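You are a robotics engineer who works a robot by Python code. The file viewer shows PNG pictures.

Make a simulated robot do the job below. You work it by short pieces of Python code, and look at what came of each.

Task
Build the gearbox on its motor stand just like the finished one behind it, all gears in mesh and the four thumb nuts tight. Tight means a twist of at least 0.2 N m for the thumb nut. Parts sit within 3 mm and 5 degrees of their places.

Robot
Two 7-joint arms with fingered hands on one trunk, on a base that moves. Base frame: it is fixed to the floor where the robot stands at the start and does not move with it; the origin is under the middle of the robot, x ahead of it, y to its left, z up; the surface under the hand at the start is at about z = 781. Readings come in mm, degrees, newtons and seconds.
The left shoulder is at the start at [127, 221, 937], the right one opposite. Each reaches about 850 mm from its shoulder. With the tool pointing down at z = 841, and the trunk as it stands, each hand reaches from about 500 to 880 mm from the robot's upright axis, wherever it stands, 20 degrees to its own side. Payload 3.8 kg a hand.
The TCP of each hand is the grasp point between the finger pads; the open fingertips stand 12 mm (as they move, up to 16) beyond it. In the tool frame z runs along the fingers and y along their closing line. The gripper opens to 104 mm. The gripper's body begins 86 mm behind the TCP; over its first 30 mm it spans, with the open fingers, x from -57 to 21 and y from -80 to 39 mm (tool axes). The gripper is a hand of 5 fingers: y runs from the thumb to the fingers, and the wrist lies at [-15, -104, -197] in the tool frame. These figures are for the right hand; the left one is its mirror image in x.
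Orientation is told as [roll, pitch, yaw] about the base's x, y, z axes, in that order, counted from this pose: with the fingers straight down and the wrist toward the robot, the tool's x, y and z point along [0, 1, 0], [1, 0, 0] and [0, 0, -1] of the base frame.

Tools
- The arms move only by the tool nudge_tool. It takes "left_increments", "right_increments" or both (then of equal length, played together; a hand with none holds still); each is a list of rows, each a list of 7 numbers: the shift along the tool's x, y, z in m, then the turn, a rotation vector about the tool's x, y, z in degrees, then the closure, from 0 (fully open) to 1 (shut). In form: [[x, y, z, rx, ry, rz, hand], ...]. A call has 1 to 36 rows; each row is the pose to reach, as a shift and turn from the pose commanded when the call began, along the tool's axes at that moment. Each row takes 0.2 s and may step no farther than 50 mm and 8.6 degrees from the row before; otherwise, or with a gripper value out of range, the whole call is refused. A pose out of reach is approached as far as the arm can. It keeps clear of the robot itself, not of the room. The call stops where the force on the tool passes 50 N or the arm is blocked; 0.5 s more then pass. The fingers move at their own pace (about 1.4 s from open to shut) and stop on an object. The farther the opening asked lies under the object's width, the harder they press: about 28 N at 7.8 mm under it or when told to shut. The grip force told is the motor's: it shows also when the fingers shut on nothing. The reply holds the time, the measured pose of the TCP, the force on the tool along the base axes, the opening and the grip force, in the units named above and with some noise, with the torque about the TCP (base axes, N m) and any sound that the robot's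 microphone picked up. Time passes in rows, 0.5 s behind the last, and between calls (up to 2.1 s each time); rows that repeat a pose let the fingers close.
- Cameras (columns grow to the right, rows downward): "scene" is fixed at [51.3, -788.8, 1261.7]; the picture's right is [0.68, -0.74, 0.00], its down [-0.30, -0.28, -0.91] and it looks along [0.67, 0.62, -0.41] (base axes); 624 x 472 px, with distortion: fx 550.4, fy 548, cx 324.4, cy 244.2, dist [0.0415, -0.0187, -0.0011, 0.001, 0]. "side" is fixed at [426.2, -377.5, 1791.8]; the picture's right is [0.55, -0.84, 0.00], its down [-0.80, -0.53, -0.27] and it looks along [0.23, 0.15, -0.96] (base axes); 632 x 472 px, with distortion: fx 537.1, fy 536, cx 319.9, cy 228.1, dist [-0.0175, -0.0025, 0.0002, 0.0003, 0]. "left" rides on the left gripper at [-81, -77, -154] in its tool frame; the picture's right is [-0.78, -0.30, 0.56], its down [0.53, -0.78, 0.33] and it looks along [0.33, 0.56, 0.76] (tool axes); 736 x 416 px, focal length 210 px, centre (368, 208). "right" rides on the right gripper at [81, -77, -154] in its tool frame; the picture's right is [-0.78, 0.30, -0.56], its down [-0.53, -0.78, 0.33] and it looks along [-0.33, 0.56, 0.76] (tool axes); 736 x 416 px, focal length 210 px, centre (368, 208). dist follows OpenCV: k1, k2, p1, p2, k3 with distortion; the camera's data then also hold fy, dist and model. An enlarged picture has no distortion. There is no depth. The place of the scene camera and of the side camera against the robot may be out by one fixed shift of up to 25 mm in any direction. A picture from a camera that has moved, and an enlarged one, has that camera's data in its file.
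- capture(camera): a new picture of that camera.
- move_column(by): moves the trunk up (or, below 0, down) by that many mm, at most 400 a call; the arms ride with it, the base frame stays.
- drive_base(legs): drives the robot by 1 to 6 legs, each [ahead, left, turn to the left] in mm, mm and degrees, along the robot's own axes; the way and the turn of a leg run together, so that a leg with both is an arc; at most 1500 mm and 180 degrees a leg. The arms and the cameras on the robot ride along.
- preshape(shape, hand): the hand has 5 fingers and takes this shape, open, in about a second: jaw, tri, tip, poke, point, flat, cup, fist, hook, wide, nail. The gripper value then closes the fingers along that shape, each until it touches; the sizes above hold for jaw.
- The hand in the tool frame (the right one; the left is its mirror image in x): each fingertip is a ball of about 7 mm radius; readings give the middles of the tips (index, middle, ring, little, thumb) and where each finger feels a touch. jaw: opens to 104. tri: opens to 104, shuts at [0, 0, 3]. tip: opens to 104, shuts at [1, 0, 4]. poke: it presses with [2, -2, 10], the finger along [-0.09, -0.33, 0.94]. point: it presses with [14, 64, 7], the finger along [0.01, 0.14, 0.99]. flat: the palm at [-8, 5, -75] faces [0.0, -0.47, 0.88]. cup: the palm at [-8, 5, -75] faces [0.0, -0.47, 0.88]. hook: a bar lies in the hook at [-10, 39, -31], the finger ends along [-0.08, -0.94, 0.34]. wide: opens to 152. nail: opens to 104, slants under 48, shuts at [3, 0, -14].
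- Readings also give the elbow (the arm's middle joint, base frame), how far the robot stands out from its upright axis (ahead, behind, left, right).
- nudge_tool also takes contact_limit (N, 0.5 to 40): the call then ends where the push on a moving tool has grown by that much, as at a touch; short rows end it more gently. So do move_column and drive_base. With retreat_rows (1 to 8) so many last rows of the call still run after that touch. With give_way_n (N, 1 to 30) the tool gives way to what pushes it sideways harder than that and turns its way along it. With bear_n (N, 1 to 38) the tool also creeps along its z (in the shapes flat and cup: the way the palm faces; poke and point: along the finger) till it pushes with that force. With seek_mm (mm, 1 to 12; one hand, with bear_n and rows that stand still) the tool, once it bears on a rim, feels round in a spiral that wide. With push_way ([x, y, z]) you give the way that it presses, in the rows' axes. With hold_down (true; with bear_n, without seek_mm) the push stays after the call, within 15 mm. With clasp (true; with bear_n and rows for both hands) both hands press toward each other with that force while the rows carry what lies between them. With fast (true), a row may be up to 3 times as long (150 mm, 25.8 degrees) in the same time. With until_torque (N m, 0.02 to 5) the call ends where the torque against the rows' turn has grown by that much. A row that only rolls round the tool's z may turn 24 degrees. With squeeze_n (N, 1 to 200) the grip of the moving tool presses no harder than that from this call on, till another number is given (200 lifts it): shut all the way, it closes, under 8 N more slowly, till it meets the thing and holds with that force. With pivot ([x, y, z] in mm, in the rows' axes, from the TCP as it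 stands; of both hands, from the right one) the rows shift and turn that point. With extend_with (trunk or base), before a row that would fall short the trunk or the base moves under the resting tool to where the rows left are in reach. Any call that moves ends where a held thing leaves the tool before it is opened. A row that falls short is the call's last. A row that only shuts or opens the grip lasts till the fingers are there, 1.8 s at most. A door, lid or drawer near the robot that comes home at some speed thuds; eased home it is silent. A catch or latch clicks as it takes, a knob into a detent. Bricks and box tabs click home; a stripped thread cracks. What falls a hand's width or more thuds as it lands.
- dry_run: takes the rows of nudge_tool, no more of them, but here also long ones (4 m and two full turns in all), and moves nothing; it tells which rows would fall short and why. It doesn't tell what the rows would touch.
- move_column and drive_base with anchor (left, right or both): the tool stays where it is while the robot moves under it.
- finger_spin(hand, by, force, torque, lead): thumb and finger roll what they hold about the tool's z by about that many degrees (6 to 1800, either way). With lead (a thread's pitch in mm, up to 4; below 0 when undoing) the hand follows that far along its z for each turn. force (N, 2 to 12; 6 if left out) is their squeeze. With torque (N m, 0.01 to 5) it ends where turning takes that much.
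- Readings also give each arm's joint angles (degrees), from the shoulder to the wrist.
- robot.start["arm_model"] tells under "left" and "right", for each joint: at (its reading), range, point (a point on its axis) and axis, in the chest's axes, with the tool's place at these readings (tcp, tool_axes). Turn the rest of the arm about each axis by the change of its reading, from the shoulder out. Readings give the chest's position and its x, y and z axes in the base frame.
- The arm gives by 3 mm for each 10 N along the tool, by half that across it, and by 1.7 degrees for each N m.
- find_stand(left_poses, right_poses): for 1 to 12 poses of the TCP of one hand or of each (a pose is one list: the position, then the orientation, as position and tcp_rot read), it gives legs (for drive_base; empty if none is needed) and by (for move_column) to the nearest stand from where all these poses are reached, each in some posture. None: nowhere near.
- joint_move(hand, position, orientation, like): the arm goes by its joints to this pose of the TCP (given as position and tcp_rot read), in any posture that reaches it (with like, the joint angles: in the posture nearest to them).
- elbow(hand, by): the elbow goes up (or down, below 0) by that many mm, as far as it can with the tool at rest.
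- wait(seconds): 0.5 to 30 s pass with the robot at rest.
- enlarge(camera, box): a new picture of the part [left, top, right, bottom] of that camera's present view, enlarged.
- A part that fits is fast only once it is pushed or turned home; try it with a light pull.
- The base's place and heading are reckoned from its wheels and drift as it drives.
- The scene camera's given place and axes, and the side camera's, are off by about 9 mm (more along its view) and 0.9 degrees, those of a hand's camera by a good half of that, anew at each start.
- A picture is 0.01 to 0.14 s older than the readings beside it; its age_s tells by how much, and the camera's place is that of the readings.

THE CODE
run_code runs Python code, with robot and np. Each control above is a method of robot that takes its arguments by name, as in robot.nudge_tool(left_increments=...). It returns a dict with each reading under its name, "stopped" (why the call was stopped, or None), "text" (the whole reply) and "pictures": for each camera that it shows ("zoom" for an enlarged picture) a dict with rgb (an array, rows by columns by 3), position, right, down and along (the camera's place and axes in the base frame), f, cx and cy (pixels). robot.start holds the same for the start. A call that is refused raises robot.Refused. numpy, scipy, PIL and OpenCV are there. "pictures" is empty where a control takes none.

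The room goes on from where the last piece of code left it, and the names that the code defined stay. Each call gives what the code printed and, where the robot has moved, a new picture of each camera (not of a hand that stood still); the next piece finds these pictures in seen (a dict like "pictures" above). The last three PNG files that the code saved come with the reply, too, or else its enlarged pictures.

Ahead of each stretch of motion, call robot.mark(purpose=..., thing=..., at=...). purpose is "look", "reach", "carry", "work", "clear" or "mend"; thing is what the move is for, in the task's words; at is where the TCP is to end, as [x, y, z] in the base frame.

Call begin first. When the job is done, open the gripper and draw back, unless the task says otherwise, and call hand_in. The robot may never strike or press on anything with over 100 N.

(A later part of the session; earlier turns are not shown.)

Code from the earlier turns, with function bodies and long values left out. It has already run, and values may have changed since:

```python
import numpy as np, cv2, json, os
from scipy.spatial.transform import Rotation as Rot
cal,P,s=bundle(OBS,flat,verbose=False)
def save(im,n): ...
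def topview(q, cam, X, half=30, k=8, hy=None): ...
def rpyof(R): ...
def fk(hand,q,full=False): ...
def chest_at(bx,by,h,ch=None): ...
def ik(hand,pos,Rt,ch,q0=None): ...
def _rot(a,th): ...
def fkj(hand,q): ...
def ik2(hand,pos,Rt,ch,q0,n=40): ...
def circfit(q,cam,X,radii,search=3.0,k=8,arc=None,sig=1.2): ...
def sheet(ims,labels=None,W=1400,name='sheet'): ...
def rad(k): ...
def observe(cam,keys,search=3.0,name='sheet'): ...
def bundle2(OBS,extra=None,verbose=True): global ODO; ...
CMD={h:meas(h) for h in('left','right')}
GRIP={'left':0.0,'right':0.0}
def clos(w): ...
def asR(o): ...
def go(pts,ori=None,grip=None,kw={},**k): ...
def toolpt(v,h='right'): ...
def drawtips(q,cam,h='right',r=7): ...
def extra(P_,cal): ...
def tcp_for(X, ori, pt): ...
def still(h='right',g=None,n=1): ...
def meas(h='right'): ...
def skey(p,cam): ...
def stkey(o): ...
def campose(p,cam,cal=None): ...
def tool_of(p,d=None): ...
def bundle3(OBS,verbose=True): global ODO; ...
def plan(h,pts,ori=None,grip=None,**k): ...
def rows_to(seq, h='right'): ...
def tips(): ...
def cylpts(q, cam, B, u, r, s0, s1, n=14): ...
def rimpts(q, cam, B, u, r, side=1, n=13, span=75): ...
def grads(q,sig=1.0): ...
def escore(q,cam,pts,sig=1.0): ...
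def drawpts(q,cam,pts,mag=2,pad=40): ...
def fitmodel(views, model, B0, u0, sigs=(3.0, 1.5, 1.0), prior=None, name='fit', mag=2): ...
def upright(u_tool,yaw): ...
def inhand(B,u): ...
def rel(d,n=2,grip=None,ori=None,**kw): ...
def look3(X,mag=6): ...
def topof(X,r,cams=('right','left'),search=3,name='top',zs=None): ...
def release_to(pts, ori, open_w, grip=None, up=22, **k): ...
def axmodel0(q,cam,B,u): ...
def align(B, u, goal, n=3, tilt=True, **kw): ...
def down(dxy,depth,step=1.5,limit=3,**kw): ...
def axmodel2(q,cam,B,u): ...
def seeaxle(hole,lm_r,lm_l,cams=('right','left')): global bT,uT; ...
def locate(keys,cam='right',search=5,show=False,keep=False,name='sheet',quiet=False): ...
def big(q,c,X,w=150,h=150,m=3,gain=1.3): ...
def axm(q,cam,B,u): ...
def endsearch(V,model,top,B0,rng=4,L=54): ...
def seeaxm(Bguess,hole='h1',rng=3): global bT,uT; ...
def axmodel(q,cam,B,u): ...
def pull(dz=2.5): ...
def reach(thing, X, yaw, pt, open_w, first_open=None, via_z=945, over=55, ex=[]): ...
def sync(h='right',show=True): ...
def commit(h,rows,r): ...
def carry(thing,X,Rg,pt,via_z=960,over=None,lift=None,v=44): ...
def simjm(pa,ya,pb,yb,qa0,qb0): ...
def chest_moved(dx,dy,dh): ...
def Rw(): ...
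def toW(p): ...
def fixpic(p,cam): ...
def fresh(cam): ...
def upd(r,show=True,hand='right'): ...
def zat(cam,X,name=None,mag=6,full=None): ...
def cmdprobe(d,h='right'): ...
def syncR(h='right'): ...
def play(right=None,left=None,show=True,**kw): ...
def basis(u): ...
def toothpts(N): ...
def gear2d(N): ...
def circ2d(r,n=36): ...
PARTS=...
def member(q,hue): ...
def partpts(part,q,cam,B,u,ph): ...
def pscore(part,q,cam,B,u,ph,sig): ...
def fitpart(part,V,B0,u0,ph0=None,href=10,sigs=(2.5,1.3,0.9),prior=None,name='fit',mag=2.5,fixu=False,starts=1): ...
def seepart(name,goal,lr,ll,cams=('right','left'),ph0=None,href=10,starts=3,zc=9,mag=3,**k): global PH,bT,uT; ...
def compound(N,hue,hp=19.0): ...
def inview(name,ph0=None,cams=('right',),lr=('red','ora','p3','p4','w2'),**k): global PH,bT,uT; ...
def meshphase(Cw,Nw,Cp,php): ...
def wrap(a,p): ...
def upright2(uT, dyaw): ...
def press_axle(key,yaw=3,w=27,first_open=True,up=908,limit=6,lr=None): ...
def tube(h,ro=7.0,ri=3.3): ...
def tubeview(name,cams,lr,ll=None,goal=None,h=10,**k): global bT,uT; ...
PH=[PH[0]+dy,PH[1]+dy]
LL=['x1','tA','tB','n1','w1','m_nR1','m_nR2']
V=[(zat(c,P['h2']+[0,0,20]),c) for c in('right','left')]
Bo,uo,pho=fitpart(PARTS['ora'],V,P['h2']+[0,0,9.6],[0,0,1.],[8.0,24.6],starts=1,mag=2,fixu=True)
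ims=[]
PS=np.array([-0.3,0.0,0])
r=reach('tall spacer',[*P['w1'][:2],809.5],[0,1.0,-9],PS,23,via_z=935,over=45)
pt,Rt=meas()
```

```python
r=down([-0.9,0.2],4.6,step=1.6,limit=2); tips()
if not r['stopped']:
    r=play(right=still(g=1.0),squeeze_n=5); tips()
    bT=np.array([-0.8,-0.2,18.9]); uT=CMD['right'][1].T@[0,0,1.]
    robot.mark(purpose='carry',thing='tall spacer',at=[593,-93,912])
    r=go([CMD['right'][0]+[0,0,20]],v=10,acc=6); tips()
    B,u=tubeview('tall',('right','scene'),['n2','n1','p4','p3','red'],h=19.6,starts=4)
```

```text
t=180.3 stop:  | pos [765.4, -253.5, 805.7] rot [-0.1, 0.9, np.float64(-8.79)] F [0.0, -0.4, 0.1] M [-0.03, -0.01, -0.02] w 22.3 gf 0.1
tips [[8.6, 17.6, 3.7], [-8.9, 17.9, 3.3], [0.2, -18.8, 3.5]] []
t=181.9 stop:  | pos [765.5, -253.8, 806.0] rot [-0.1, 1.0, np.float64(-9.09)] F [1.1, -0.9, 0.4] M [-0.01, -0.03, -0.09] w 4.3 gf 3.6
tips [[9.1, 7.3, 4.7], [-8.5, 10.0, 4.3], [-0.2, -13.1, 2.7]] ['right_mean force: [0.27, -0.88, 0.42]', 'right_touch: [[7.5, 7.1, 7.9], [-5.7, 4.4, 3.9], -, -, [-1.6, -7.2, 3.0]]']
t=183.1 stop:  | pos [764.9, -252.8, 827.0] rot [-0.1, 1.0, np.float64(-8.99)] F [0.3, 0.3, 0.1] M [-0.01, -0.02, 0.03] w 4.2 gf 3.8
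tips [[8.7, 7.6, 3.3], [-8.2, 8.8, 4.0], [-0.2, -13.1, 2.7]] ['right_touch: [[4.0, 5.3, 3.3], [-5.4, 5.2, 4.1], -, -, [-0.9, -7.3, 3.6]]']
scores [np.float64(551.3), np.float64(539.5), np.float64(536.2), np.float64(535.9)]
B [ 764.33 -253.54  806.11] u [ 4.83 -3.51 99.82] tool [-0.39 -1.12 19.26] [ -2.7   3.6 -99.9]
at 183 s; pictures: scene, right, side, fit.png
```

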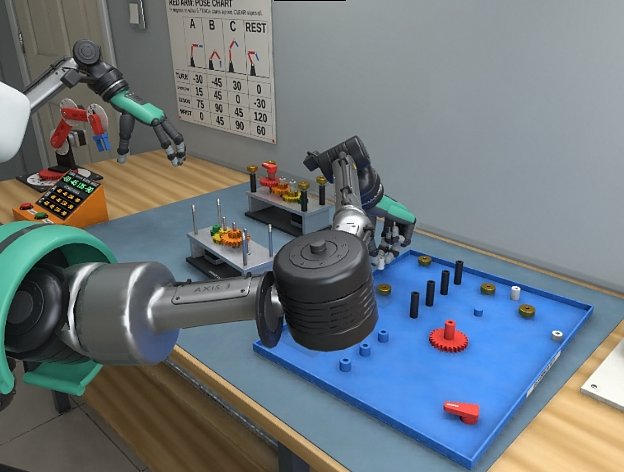

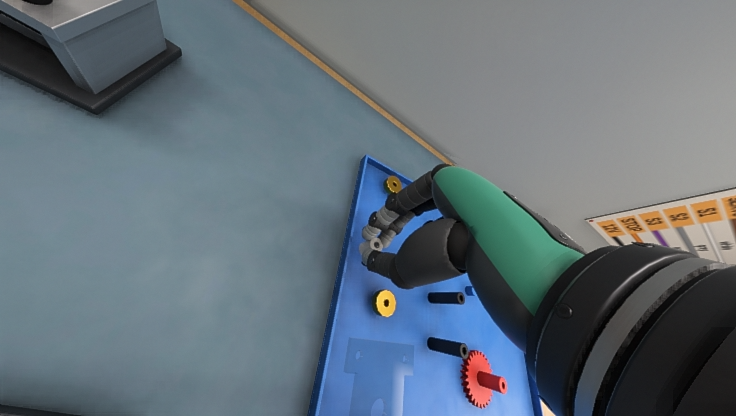

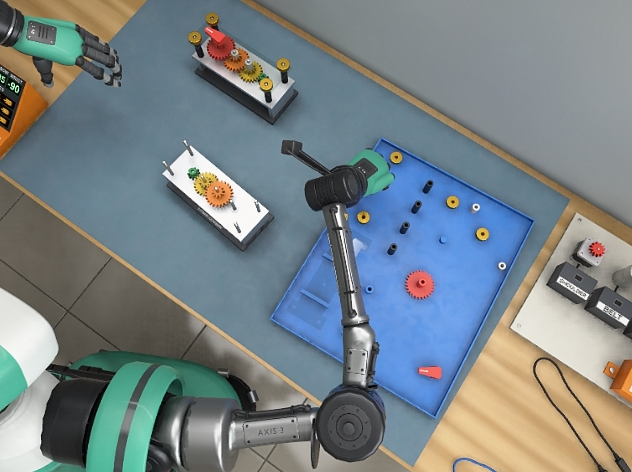

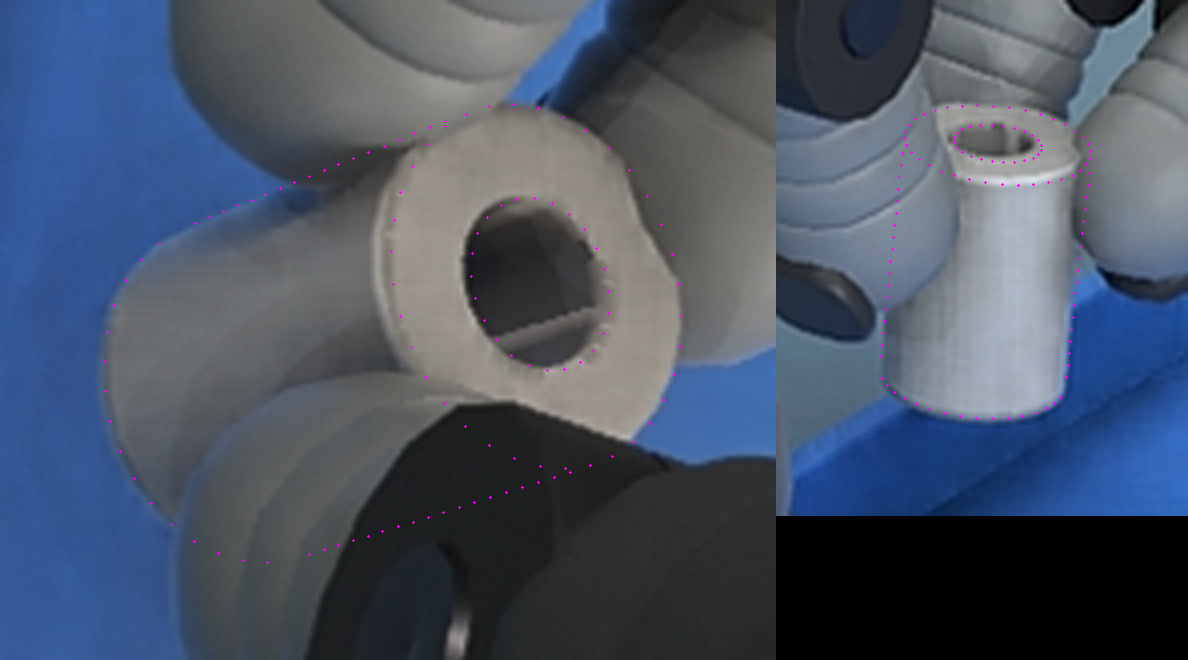

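```python
uT=np.array([-0.02,0.025,-1.]); uT/=np.linalg.norm(uT); bT=np.array([-0.45,-1.0,19.3])
BIAS=np.array([1.0,-0.1,-0.1])
r=carry('tall spacer',[*P['x3'][:2],890.1+2.5],upright2(uT,5),bT,via_z=945,lift=900,v=38)
LR=['x1','x2','tA','tB','tD','m_nR1','m_nR2']; LL=['x1','x2','tA','tB','n1','m_nR1','m_nR2']
B,u=tubeview('tall',('right','left'),LR,LL,goal=P['x3'],h=19.6,starts=4)
```

```text
t=186.0 stop:  | pos [593.7, -93.2, 912.6] rot [-1.1, -1.5, np.float64(-4.09)] F [0.1, -0.8, -0.1] M [-0.03, 0.01, 0.01] w 3.8 gf 3.0
tips [[8.7, 7.6, 3.3], [-8.7, 9.1, 4.4], [0.5, -11.7, 2.7]] ['right_touch: [[4.0, 5.5, 4.2], [-6.5, 5.0, 4.3], -, -, [0.8, -6.2, 3.0]]']
right corr [-0.28  0.57 -0.18  0.02  0.07  0.01] n 5 dropped ['x1', 'x2'] rms 0.35 | true [594.35 -92.79 912.18] [-1.07 -1.61 -4.18] minus cmd [ 1.28 -0.54  0.17]
scores [np.float64(501.2), np.float64(500.6), np.float64(500.3), np.float64(458.3)]
B [ 0.7  -1.12  3.13] u [ 1.62  3.68 99.92] tool [-1.13 -0.59 19.07] [  1.93   4.15 -99.9 ]
at 186 s; pictures: scene, right, side, fit.png
```

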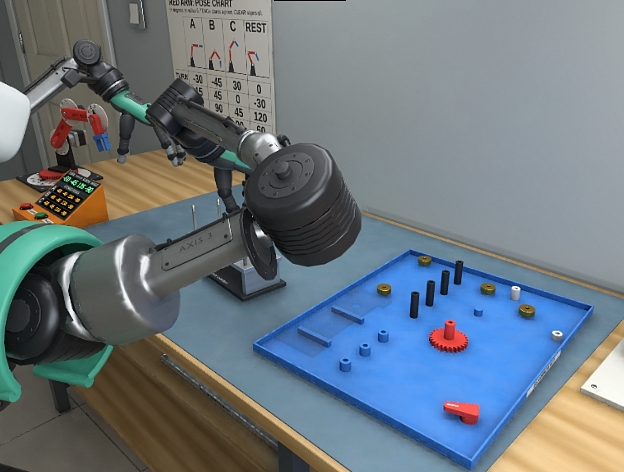

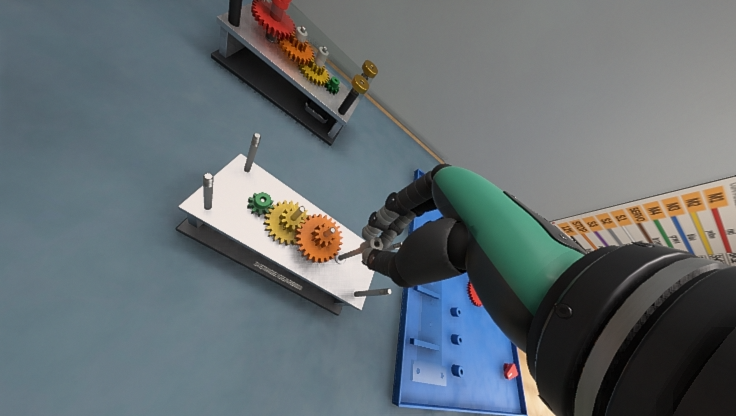

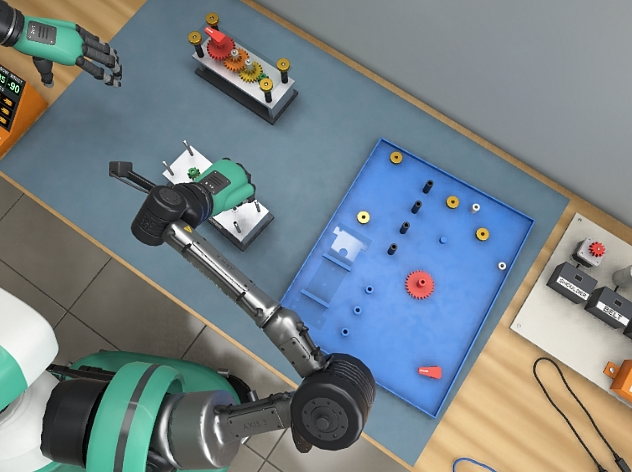

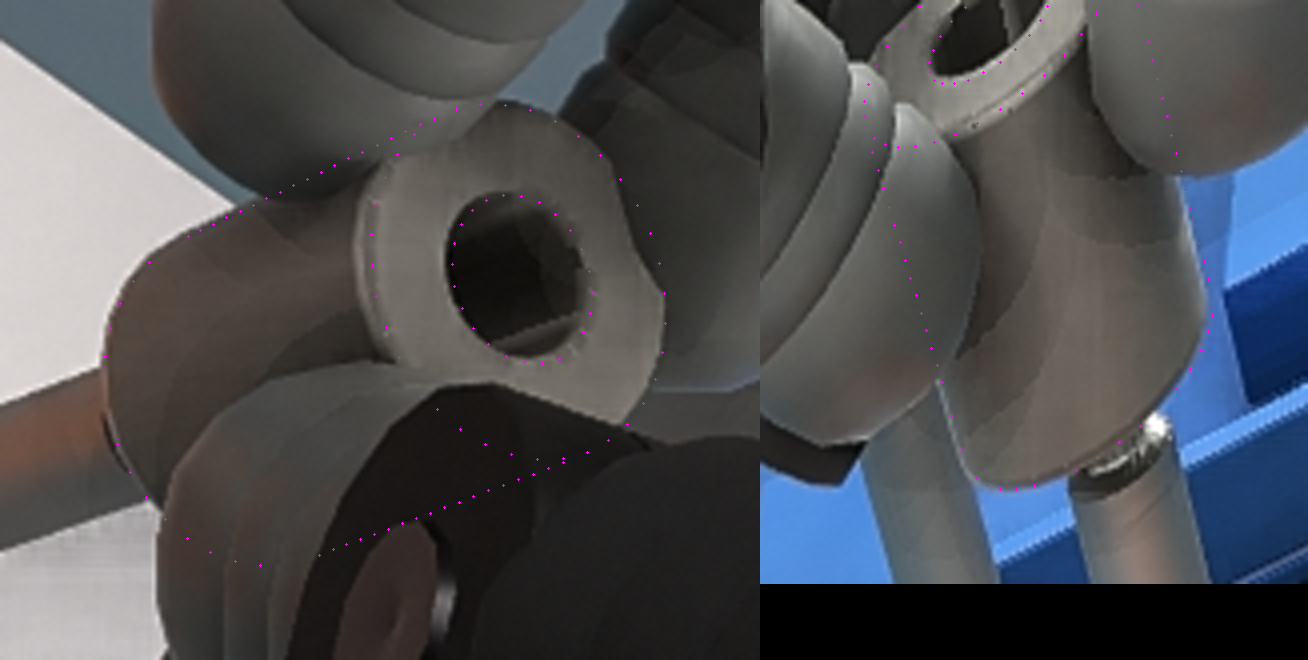

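```python
def tube2(h,ro=7.0,ri=3.3,c=0.5): return dict(hue=None,layers=[(circ2d(ri,24),h,'top',None),(circ2d(ro-c),h,'top',None),(circ2d(ro),c,'near',None)],sides=[(ro,1,h-1)],N=[])
for c in(0.3,0.5,0.7):
    PARTS['tall']=tube2(20,c=c); B,u=tubeview('tall',('right','left'),LR[2:],LL,goal=P['x3'],h=20,starts=3)
```

```text
right corr [-0.28  0.56 -0.19  0.02  0.07  0.01] n 5 dropped [] rms 0.34 | true [594.36 -92.79 912.18] [-1.07 -1.61 -4.18] minus cmd [ 1.28 -0.54  0.17]
scores [np.float64(507.3), np.float64(506.2), np.float64(506.2)]
B [ 0.48 -0.71  3.31] u [ 1.91  4.53 99.88] tool [-0.75 -0.83 18.87] [  2.8    4.38 -99.86]
right corr [-0.28  0.56 -0.19  0.02  0.07  0.01] n 5 dropped [] rms 0.34 | true [594.36 -92.79 912.18] [-1.07 -1.61 -4.18] minus cmd [ 1.28 -0.54  0.17]
scores [np.float64(496.3), np.float64(496.3), np.float64(496.2)]
B [ 0.52 -0.96  3.35] u [ 2.38  5.93 99.8 ] tool [-0.99 -0.77 18.83] [  4.23   4.75 -99.8 ]
right corr [-0.28  0.57 -0.19  0.02  0.07  0.01] n 5 dropped [] rms 0.34 | true [594.36 -92.79 912.18] [-1.07 -1.61 -4.18] minus cmd [ 1.28 -0.54  0.17]
scores [np.float64(501.2), np.float64(501.2), np.float64(501.0)]
B [ 0.56 -0.86  3.44] u [ 0.38  6.42 99.79] tool [-0.89 -0.73 18.75] [  4.57   2.71 -99.86]
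at 186 s; pictures: fit.png
```

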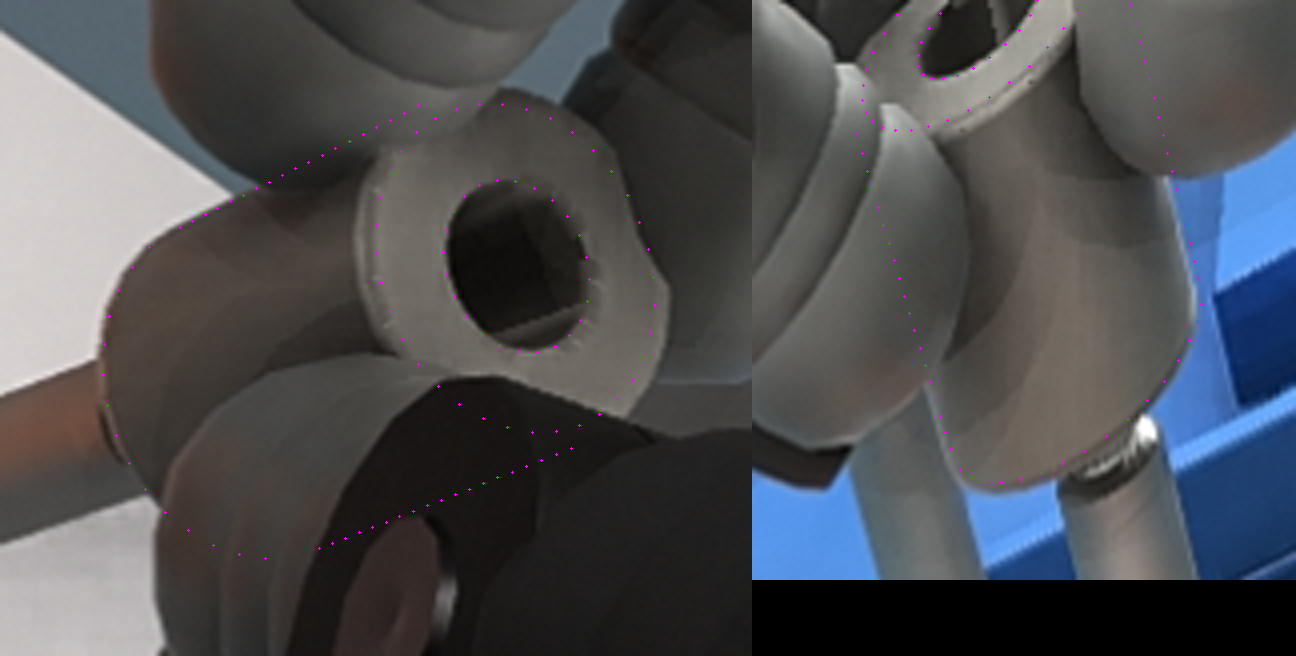

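```python
PARTS['tall']=tube2(19.9,c=0.3); PARTS['short']=tube2(9.9,c=0.3)
B=P['x3']+[0.55,-0.85,3.3]; u=np.array([0.015,0.038,1.]); u/=np.linalg.norm(u); bT,uT=inhand(B,u)
r=align(B,u,P['x3']+[0,0,1.3],n=3); tips()
LR=['tA','tB','tD','m_nR1','m_nR2','x1','x2']
B,u=tubeview('tall',('right','left'),LR,LL,goal=P['x3'],h=20,starts=3)
```

```text
t=187.1 stop:  | pos [593.0, -92.6, 910.1] rot [1.0, -2.1, np.float64(-4.19)] F [-0.5, -0.3, 0.1] M [-0.02, -0.05, 0.01] w 3.8 gf 3.2
tips [[8.7, 7.6, 3.3], [-8.7, 9.1, 4.4], [0.5, -11.7, 2.7]] ['right_touch: [[5.0, 4.9, 3.9], [-7.6, 4.8, 3.6], -, -, [-0.3, -5.5, 4.1]]']
right corr [ 1.13  0.54 -0.83 -0.    0.14  0.02] n 5 dropped ['x1', 'x2'] rms 0.43 | true [593.75 -92.44 909.77] [ 0.97 -1.96 -4.2 ] minus cmd [ 1.51 -0.32 -0.27]
scores [np.float64(510.6), np.float64(509.5), np.float64(509.3)]
B [ 0.21 -0.41  0.56] u [ 2.04  2.43 99.95] tool [-1.45 -0.62 19.18] [  4.25   5.28 -99.77]
at 187 s; pictures: scene, side, fit.png
```

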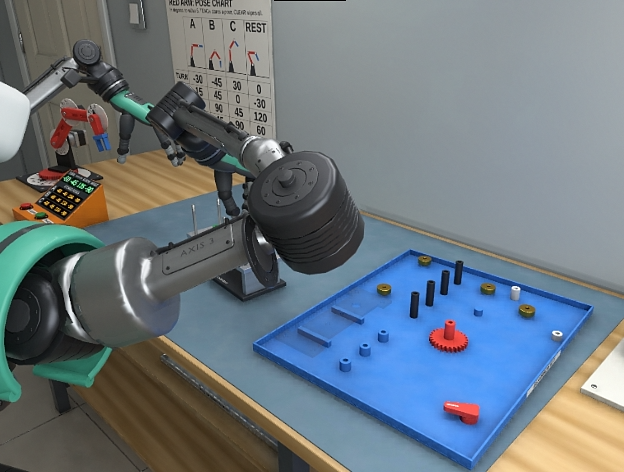

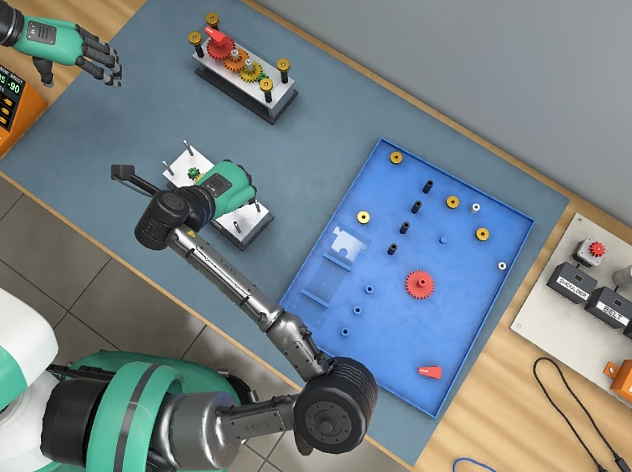

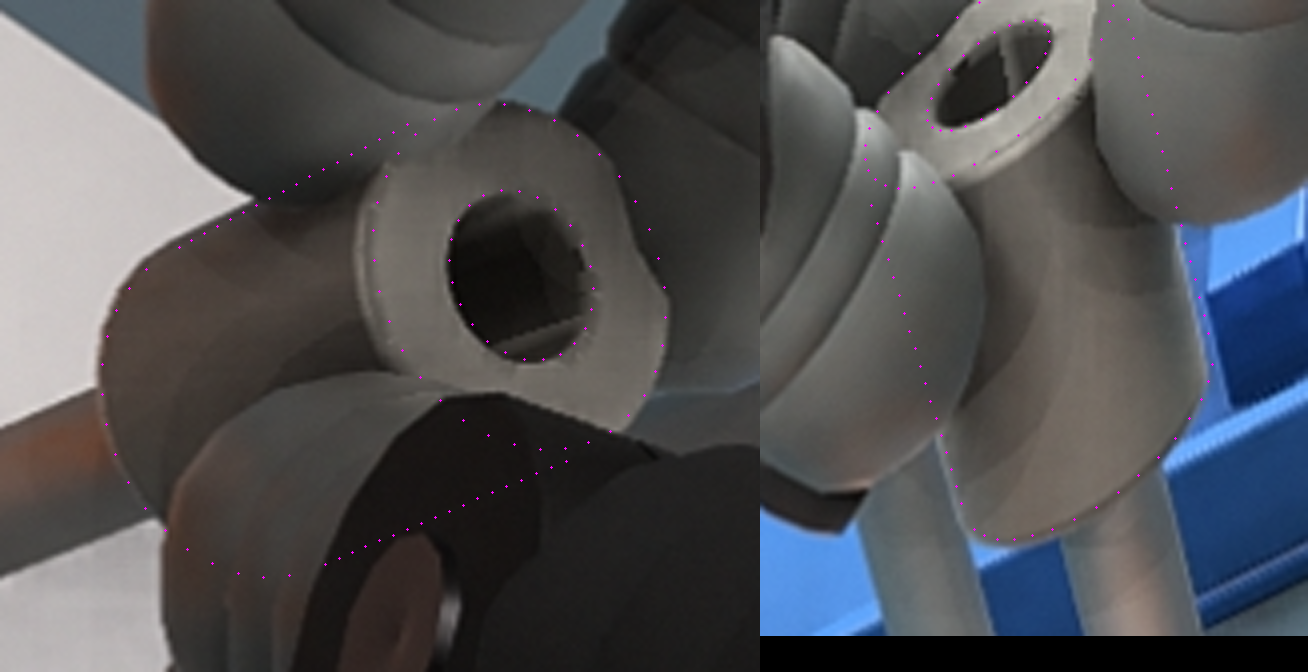

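```python
z0=CMD['right'][0][2]
r=down([-0.25,0.3],7.5,step=1.0,limit=1.5); tips(); print('went down',z0-CMD['right'][0][2])
if not r['stopped']:
    robot.mark(purpose='clear',thing='tall spacer',at=CMD['right'][0].tolist())
    r=play(right=still(g=clos(24))); tips()
look3([593.5,-93.1,865])
```

```text
t=189.3 stop:  | pos [591.7, -92.5, 901.3] rot [1.2, -2.2, np.float64(-4.19)] F [0.6, 0.9, -0.4] M [-0.02, -0.02, 0.01] w 3.8 gf 3.6
tips [[8.7, 7.6, 3.3], [-8.7, 9.1, 4.4], [0.5, -11.7, 2.7]] ['right_touch: [[3.9, 5.5, 4.4], [-7.2, 4.7, 3.4], -, -, [-0.3, -5.9, 2.8]]']
went down 7.5
t=190.9 stop:  | pos [591.7, -92.7, 901.3] rot [1.2, -2.2, np.float64(-4.19)] F [0.5, 0.9, 0.5] M [0.01, -0.01, -0.03] w 20.9 gf 0.1
tips [[8.9, 19.6, 5.5], [-7.6, 19.8, 3.4], [0.3, -20.1, 4.1]] ['right_mean force: [0.11, 0.06, -0.13]']
at 191 s; pictures: scene, right, side, look.png
```

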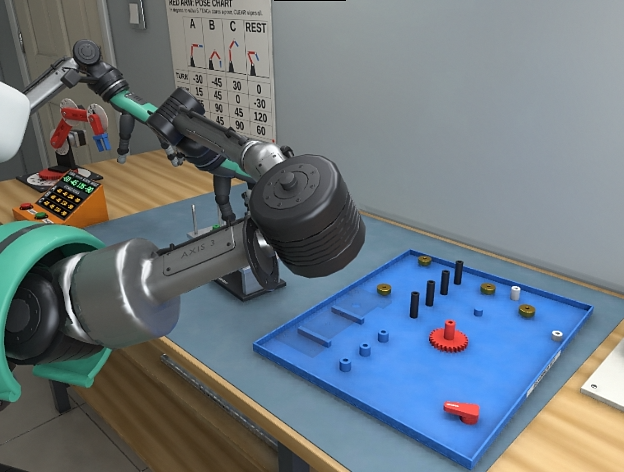

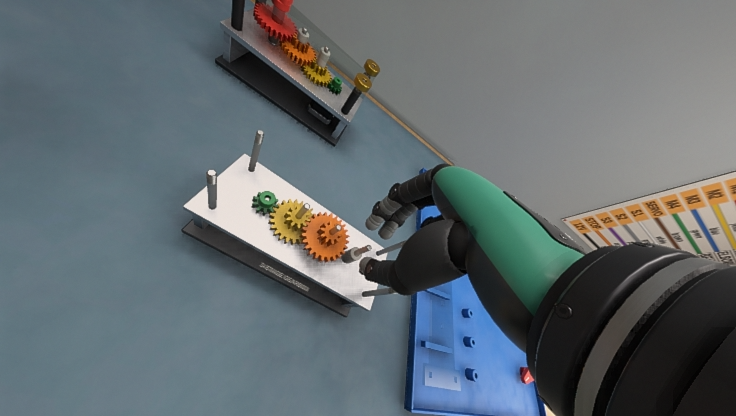

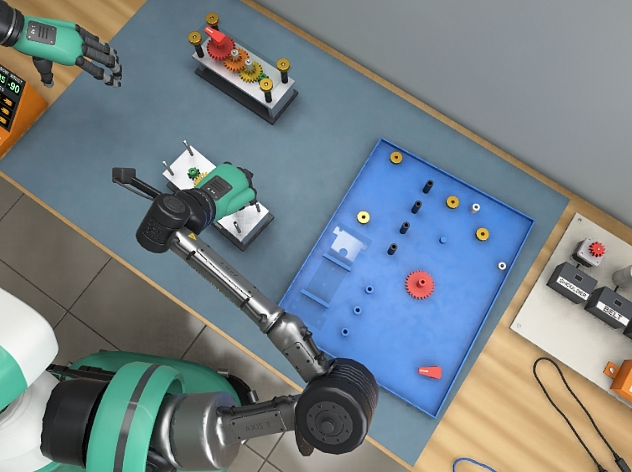

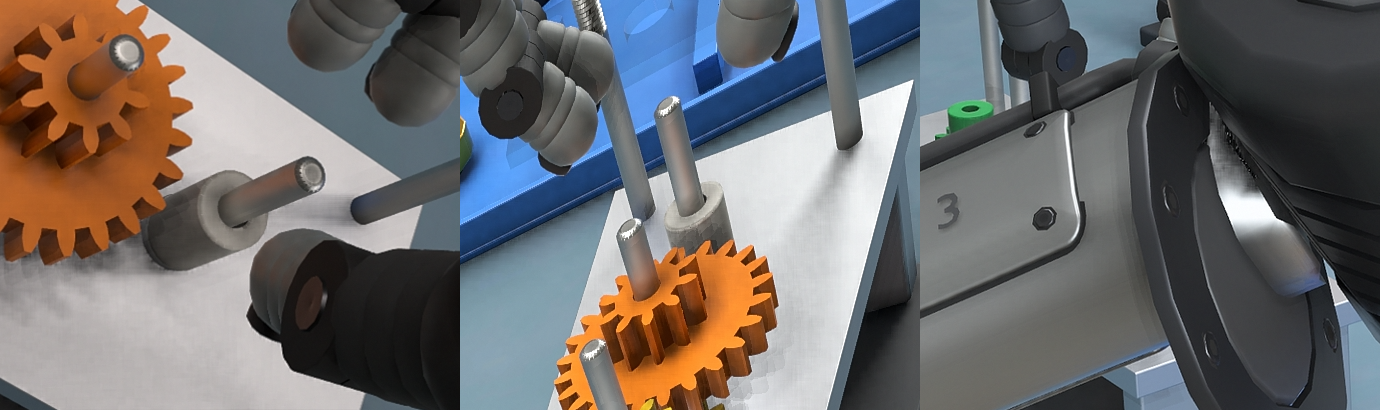

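```python
locate(['tA','tB','m_nR1','m_nR2','x1','x2','x3']); locate(LL,cam='left',search=3,quiet=True)
V=[(zat(c,P['h2']+[0,0,20]),c) for c in('right','left')]
Bo,uo,pho=fitpart(PARTS['ora'],V,P['h2']+[0,0,10],[0,0,1.],[8.7,25.4],starts=1,mag=2,fixu=True); print('orange',Bo-P['h2'],pho)
print('x3',topof(P['x3'],[1.7],search=2), 'want red',meshphase(P['h3'],26,P['h2'],pho[1]))
BIAS=np.array([1.2,-0.2,-0.8])
r=reach('red gear',[*P['red'][:2],817.3],[0,0,-2],np.array([-0.4,0.0,0]),28,via_z=940,over=45)
locate(['red','n2','n1','p2','p3','p4','n3'],show=True)
pt,Rt=meas(); print('in tool',Rt.T@(P['red']-pt), r['right_joint angles'])
save(zat('right',P['red']-[0,0,12],mag=5)['rgb'],'t1')
```

```text
right corr [-0.19  0.9   0.13  0.03 -0.01  0.03] n 5 dropped ['x1', 'x2'] rms 0.26 | true [593.15 -91.68 902.36] [ 1.24 -2.31 -4.24] minus cmd [ 1.16  0.14 -0.18]
orange [ 0.04  0.21 10.48] [np.float64(8.75796377716383), np.float64(25.446890541661592)]
x3 (array([593.39, -93.43, 889.94]), [0.06, 0.06]) want red 1.0038596963993172
t=194.1 stop:  | pos [670.8, -451.2, 818.0] rot [0.1, -0.1, np.float64(-1.99)] F [-0.6, -0.3, 0.0] M [-0.03, 0.0, 0.01] w 27.7 gf 0.0
tips [[8.7, 21.5, 3.5], [-8.5, 21.3, 4.1], [0.1, -21.7, 3.1]] []
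elbow [305.6, -483.4, 815.3]
right corr [-0.69 -0.58  0.5   0.01  0.14 -0.01] n 7 dropped [] rms 0.32 | true [ 671.68 -450.77  818.27] [ 0.23 -0.07 -2.18] minus cmd [ 1.03 -0.69  0.17]
in tool [ 0.1   0.15 -1.82] [0.3, 59.2, 63.9, 106.4, 59.9, -92.8, 9.5]
at 194 s; pictures: scene, right, side, top.png, sheet.png, t1.png
```

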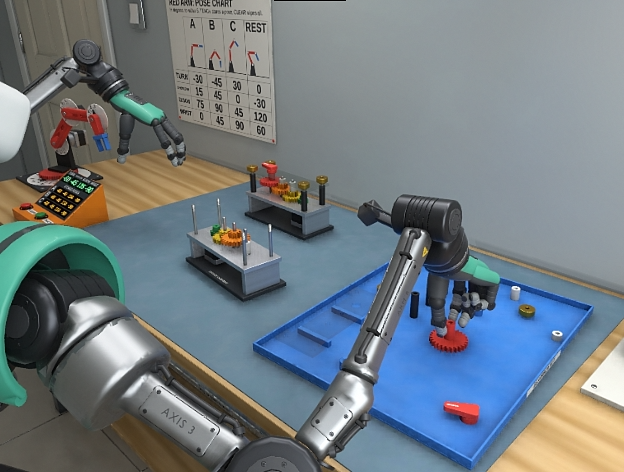

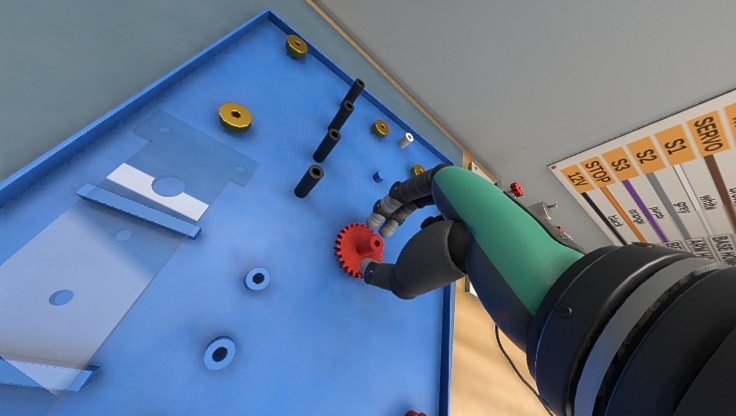

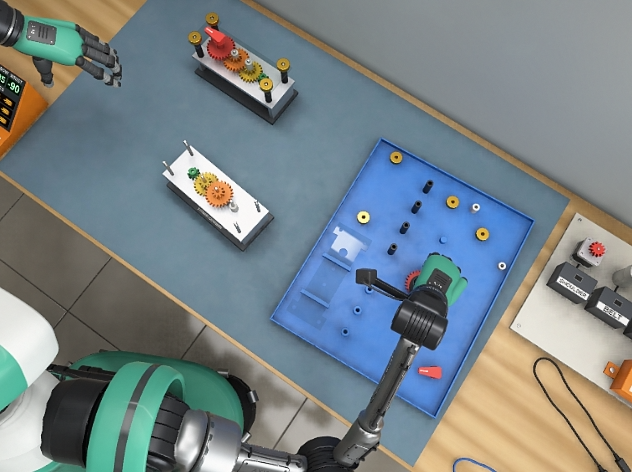

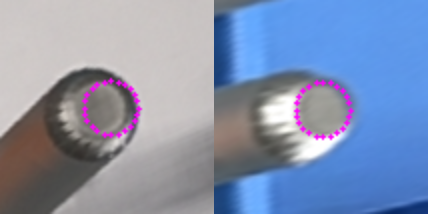

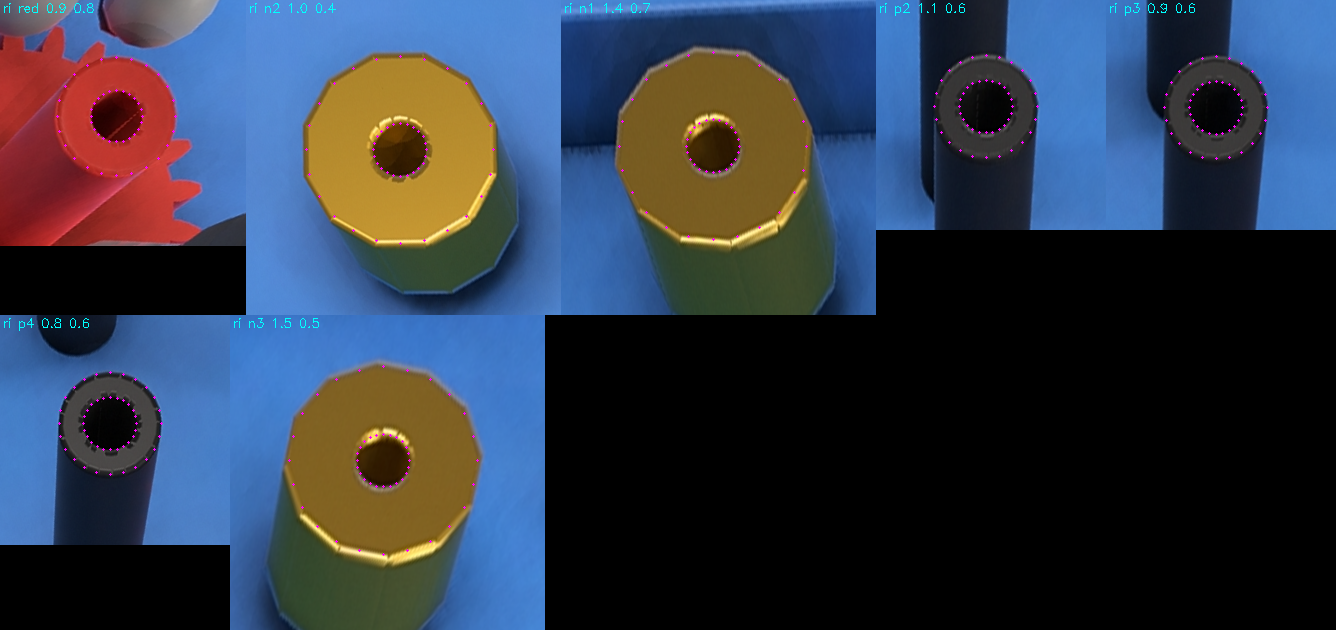

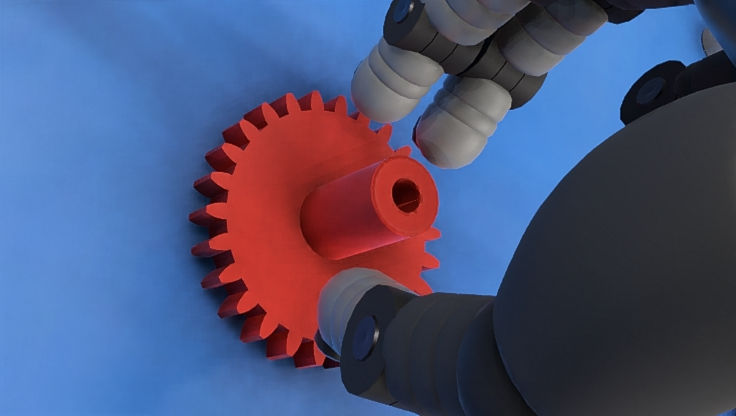

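```python
r=play(right=still(g=1.0),squeeze_n=5); tips()
robot.mark(purpose='carry',thing='red gear',at=[593,-93,925])
r=go([CMD['right'][0]+[0,0,16]],v=9,acc=5); tips()
bT=np.array([-0.3,0.0,32.4]); uT=np.array([0,0,-1.])
B,u=inview('red',None,cams=('right','scene'),lr=('n2','n1','p2','p3','p4','n3'),starts=2)
```

```text
t=195.4 stop:  | pos [670.8, -451.0, 818.4] rot [0.1, -0.1, np.float64(-1.99)] F [0.4, 0.7, -0.1] M [-0.01, 0.0, -0.03] w 6.3 gf 4.0
tips [[8.4, 8.4, 4.3], [-9.7, 9.2, 3.6], [0.3, -11.6, 2.8]] ['right_mean force: [-0.11, 0.04, 0.02]', 'right_touch: [[5.3, 5.2, 4.0], [-5.8, 4.6, 3.7], -, -, [0.4, -6.4, 3.1]]']
t=196.6 stop:  | pos [671.8, -450.5, 833.8] rot [0.1, -0.1, np.float64(-1.99)] F [0.9, 0.1, 0.7] M [0.0, -0.03, -0.03] w 3.7 gf 3.4
tips [[8.4, 8.4, 4.3], [-9.7, 9.2, 3.6], [-0.5, -13.0, 3.1]] ['right_touch: [[5.2, 4.1, 4.4], [-5.0, 5.0, 3.8], -, -, [1.2, -7.6, 3.4]]']
scores [np.float64(1975.3), np.float64(1975.2)]
B [ 670.52 -450.31  801.62] u [ 1.78 -0.68 99.98] phase [6.97] tool [ 0.02 -0.85 32.76] [ -0.37   1.95 -99.98]
at 197 s; pictures: scene, right, side, fit.png
```

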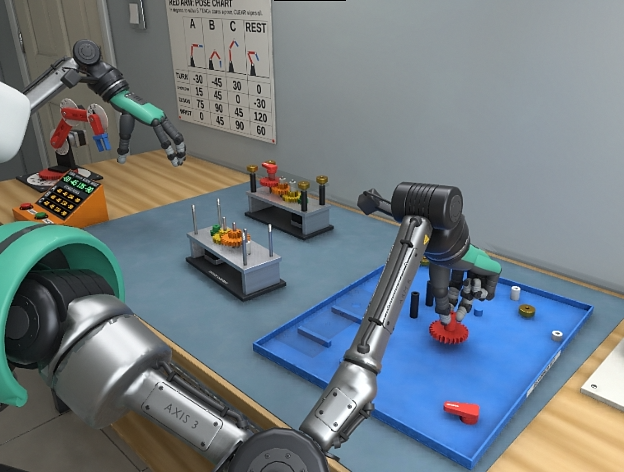

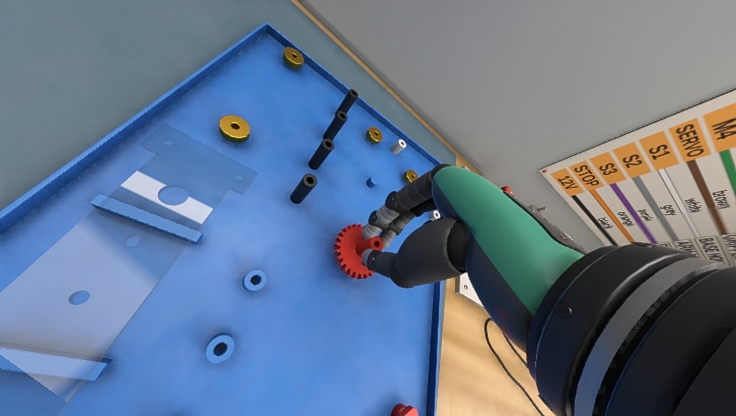

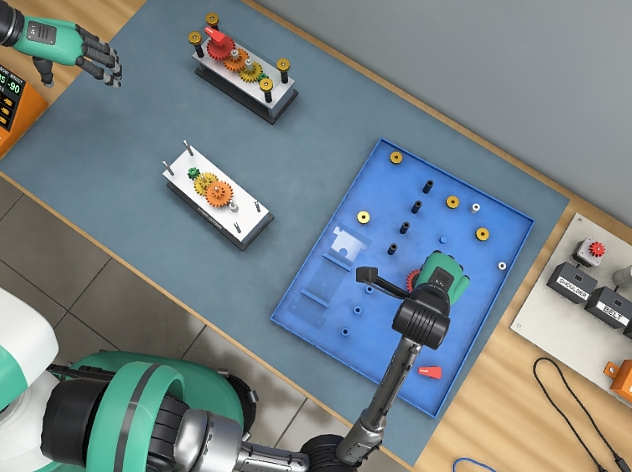

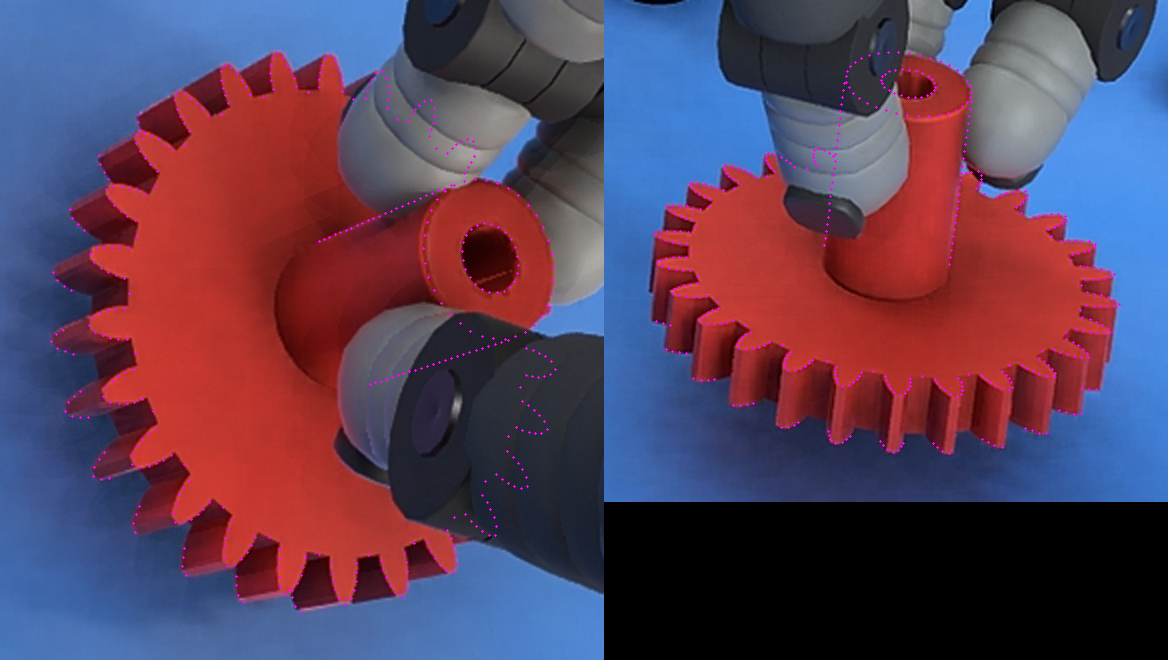

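```python
want=1.0; dy=wrap(want-PH[0],360/26); print(dy)
P['x3']=np.array([593.45,-93.25,890.0])
BIAS=np.array([1.2,-0.1,0.0]); Rg=upright2(uT,dy); PH=[PH[0]+dy]; print(rpyof(Rg))
r=carry('red gear',[*P['x3'][:2],890.0+2.5],Rg,bT,via_z=966,lift=925,v=36)
LR=['tA','tB','tD','m_nR1','m_nR2']; LL=['x1','x2','tA','tB','n1','m_nR1','m_nR2']
if r: B,u=seepart('red',P['x3'],LR,LL,ph0=PH,starts=2,mag=2)
```

```text
-5.974616710105952
[-0.21 -1.12 -7.97]
t=200.5 stop:  | pos [592.6, -93.3, 925.5] rot [-0.1, -1.0, np.float64(-7.59)] F [-0.4, -0.7, 0.4] M [-0.01, 0.01, 0.0] w 6.2 gf 4.8
tips [[8.9, 7.6, 4.0], [-9.7, 9.2, 3.6], [-1.3, -12.2, 2.9]] ['right_touch: [[4.8, 3.9, 4.3], [-5.0, 4.4, 3.7], -, -, [0.3, -6.8, 2.7]]']
right corr [ 0.78 -0.6   0.42 -0.04 -0.05 -0.06] n 5 dropped [] rms 0.22 | true [593.43 -92.73 925.18] [-0.2  -1.08 -7.78] minus cmd [ 0.95  0.35 -0.09]
scores [np.float64(1959.1), np.float64(1959.1)]
bottom minus goal [-0.63  1.36  3.64] u [ 1.31 -3.53 99.93] phase [2.58] tool [ 0.86 -1.31 31.52] [-0.04  0.04 -1.  ]
at 200 s; pictures: scene, right, side, fit.png
```

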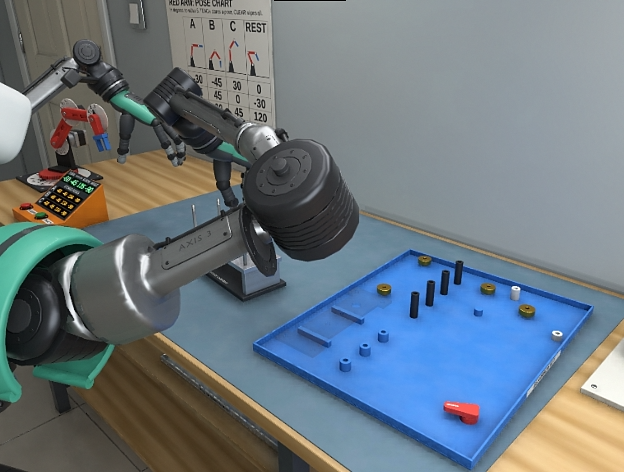

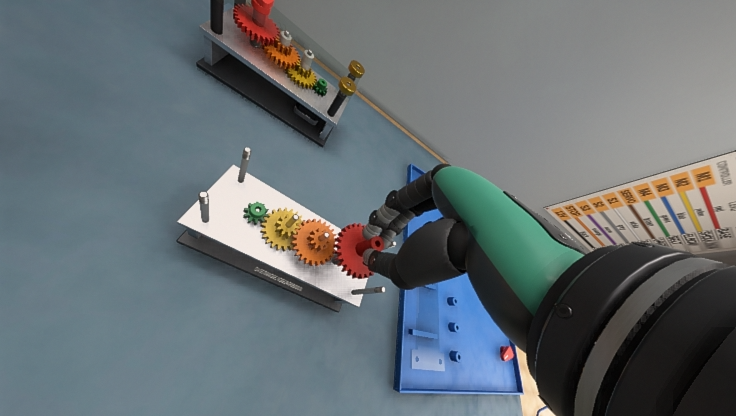

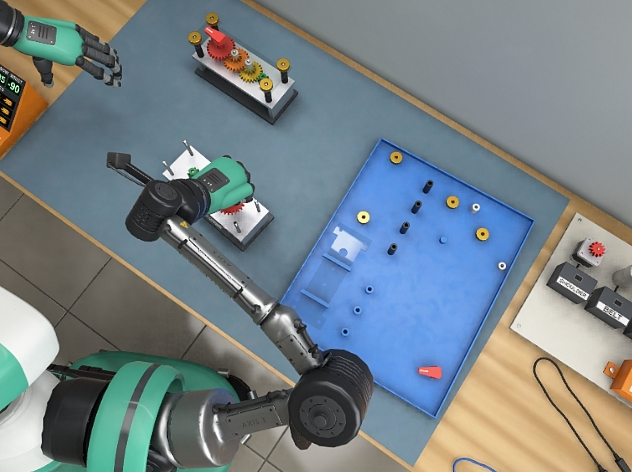

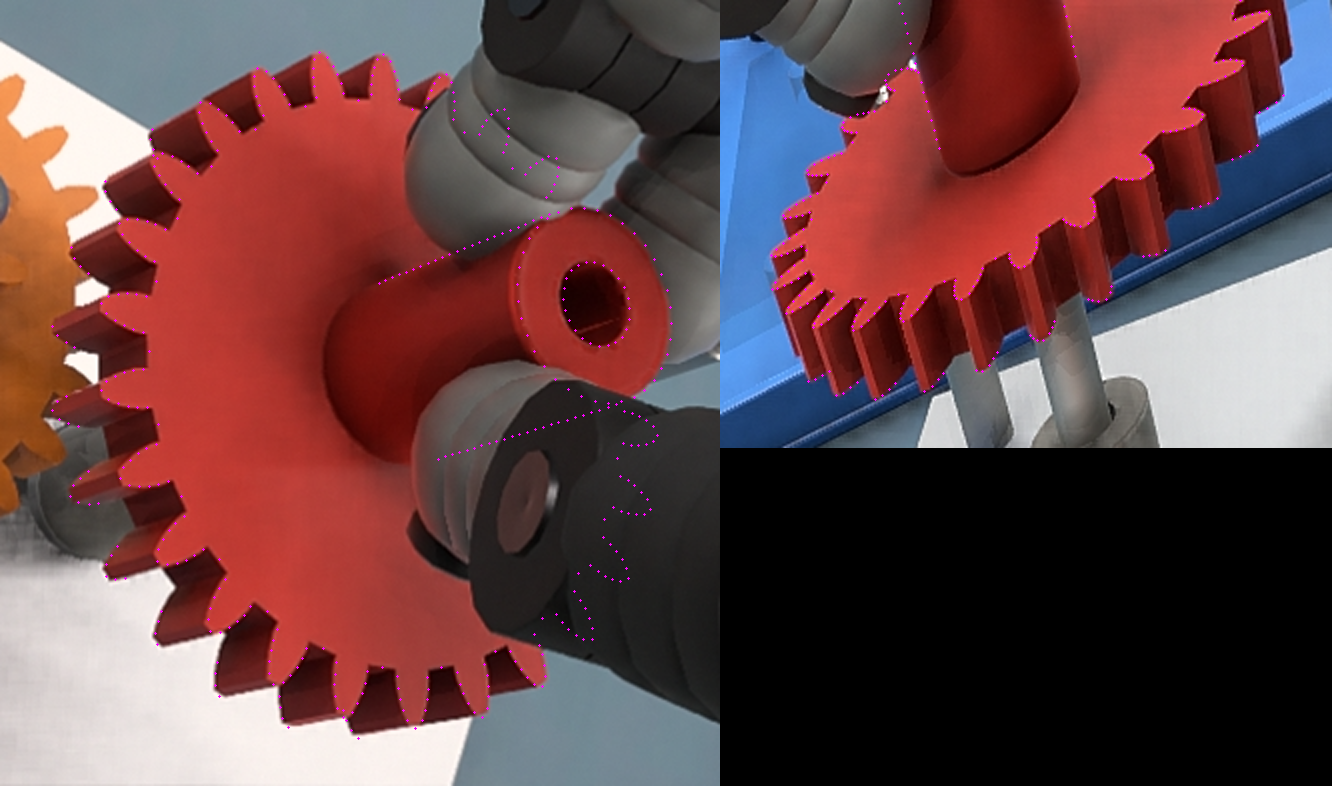

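```python
def align(B,u,goal,n=3,tilt=True,dyaw=0,**kw):
    pt,Rt=meas(); ax=np.cross(u,[0,0,1.]); s=np.linalg.norm(ax); rv=ax/max(s,1e-9)*np.arcsin(s)*(1 if tilt else 0)+[0,0,np.radians(dyaw)]
    p0,Rc=CMD['right']; seq=[]
    for i in range(n):
        t=(i+1)/n; dR=Rot.from_rotvec(rv*t).as_matrix(); b=B+(np.array(goal)-B)*t
        seq.append((p0+(b-dR@(B-pt))-pt,dR@Rc,GRIP['right']))
    return play(right=rows_to(seq),**kw)
r=align(B,u,P['x3']+[0,0,1.5],n=3,dyaw=-1.5); tips(); PH=[1.1]
B,u=seepart('red',P['x3'],LR,LL,ph0=PH,starts=2,mag=2)
V=[(zat(c,P['h2']+[0,0,20]),c) for c in('right','left')]
Bo,uo,pho=fitpart(PARTS['ora'],V,P['h2']+[0,0,10],[0,0,1.],[8.7,25.4],starts=1,mag=2,fixu=True,name='f2'); print('orange',Bo-P['h2'],pho)
print('x2',topof(P['x2'],[1.7],search=2)[0]-P['x2'])
```

```text
t=201.3 stop:  | pos [594.4, -92.8, 923.6] rot [-2.3, -2.1, np.float64(-9.39)] F [-0.7, -0.2, -0.5] M [0.0, -0.01, 0.02] w 6.6 gf 5.1
tips [[8.9, 7.6, 4.0], [-9.7, 9.2, 3.6], [-1.3, -12.2, 2.9]] ['right_touch: [[5.0, 5.0, 3.7], [-5.1, 5.0, 4.5], -, -, [-0.1, -6.5, 3.2]]']
right corr [ 0.07  0.43  0.49  0.02 -0.05  0.08] n 5 dropped [] rms 0.25 | true [594.45 -93.41 923.56] [-2.21 -2.11 -9.39] minus cmd [ 1.77 -0.07  0.41]
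scores [np.float64(1924.8), np.float64(1924.6)]
bottom minus goal [ 0.25 -0.39  2.05] u [ 2.31 -0.08 99.97] phase [0.3] tool [ 0.86 -1.86 31.45] [-0.04  0.06 -1.  ]
orange [ 0.14 -0.04 10.3 ] [np.float64(8.73134153194086), np.float64(25.26588242421063)]
x2 [-0.27  0.75  0.51]
at 201 s; pictures: scene, side, fit.png, f2.png, top.png
```

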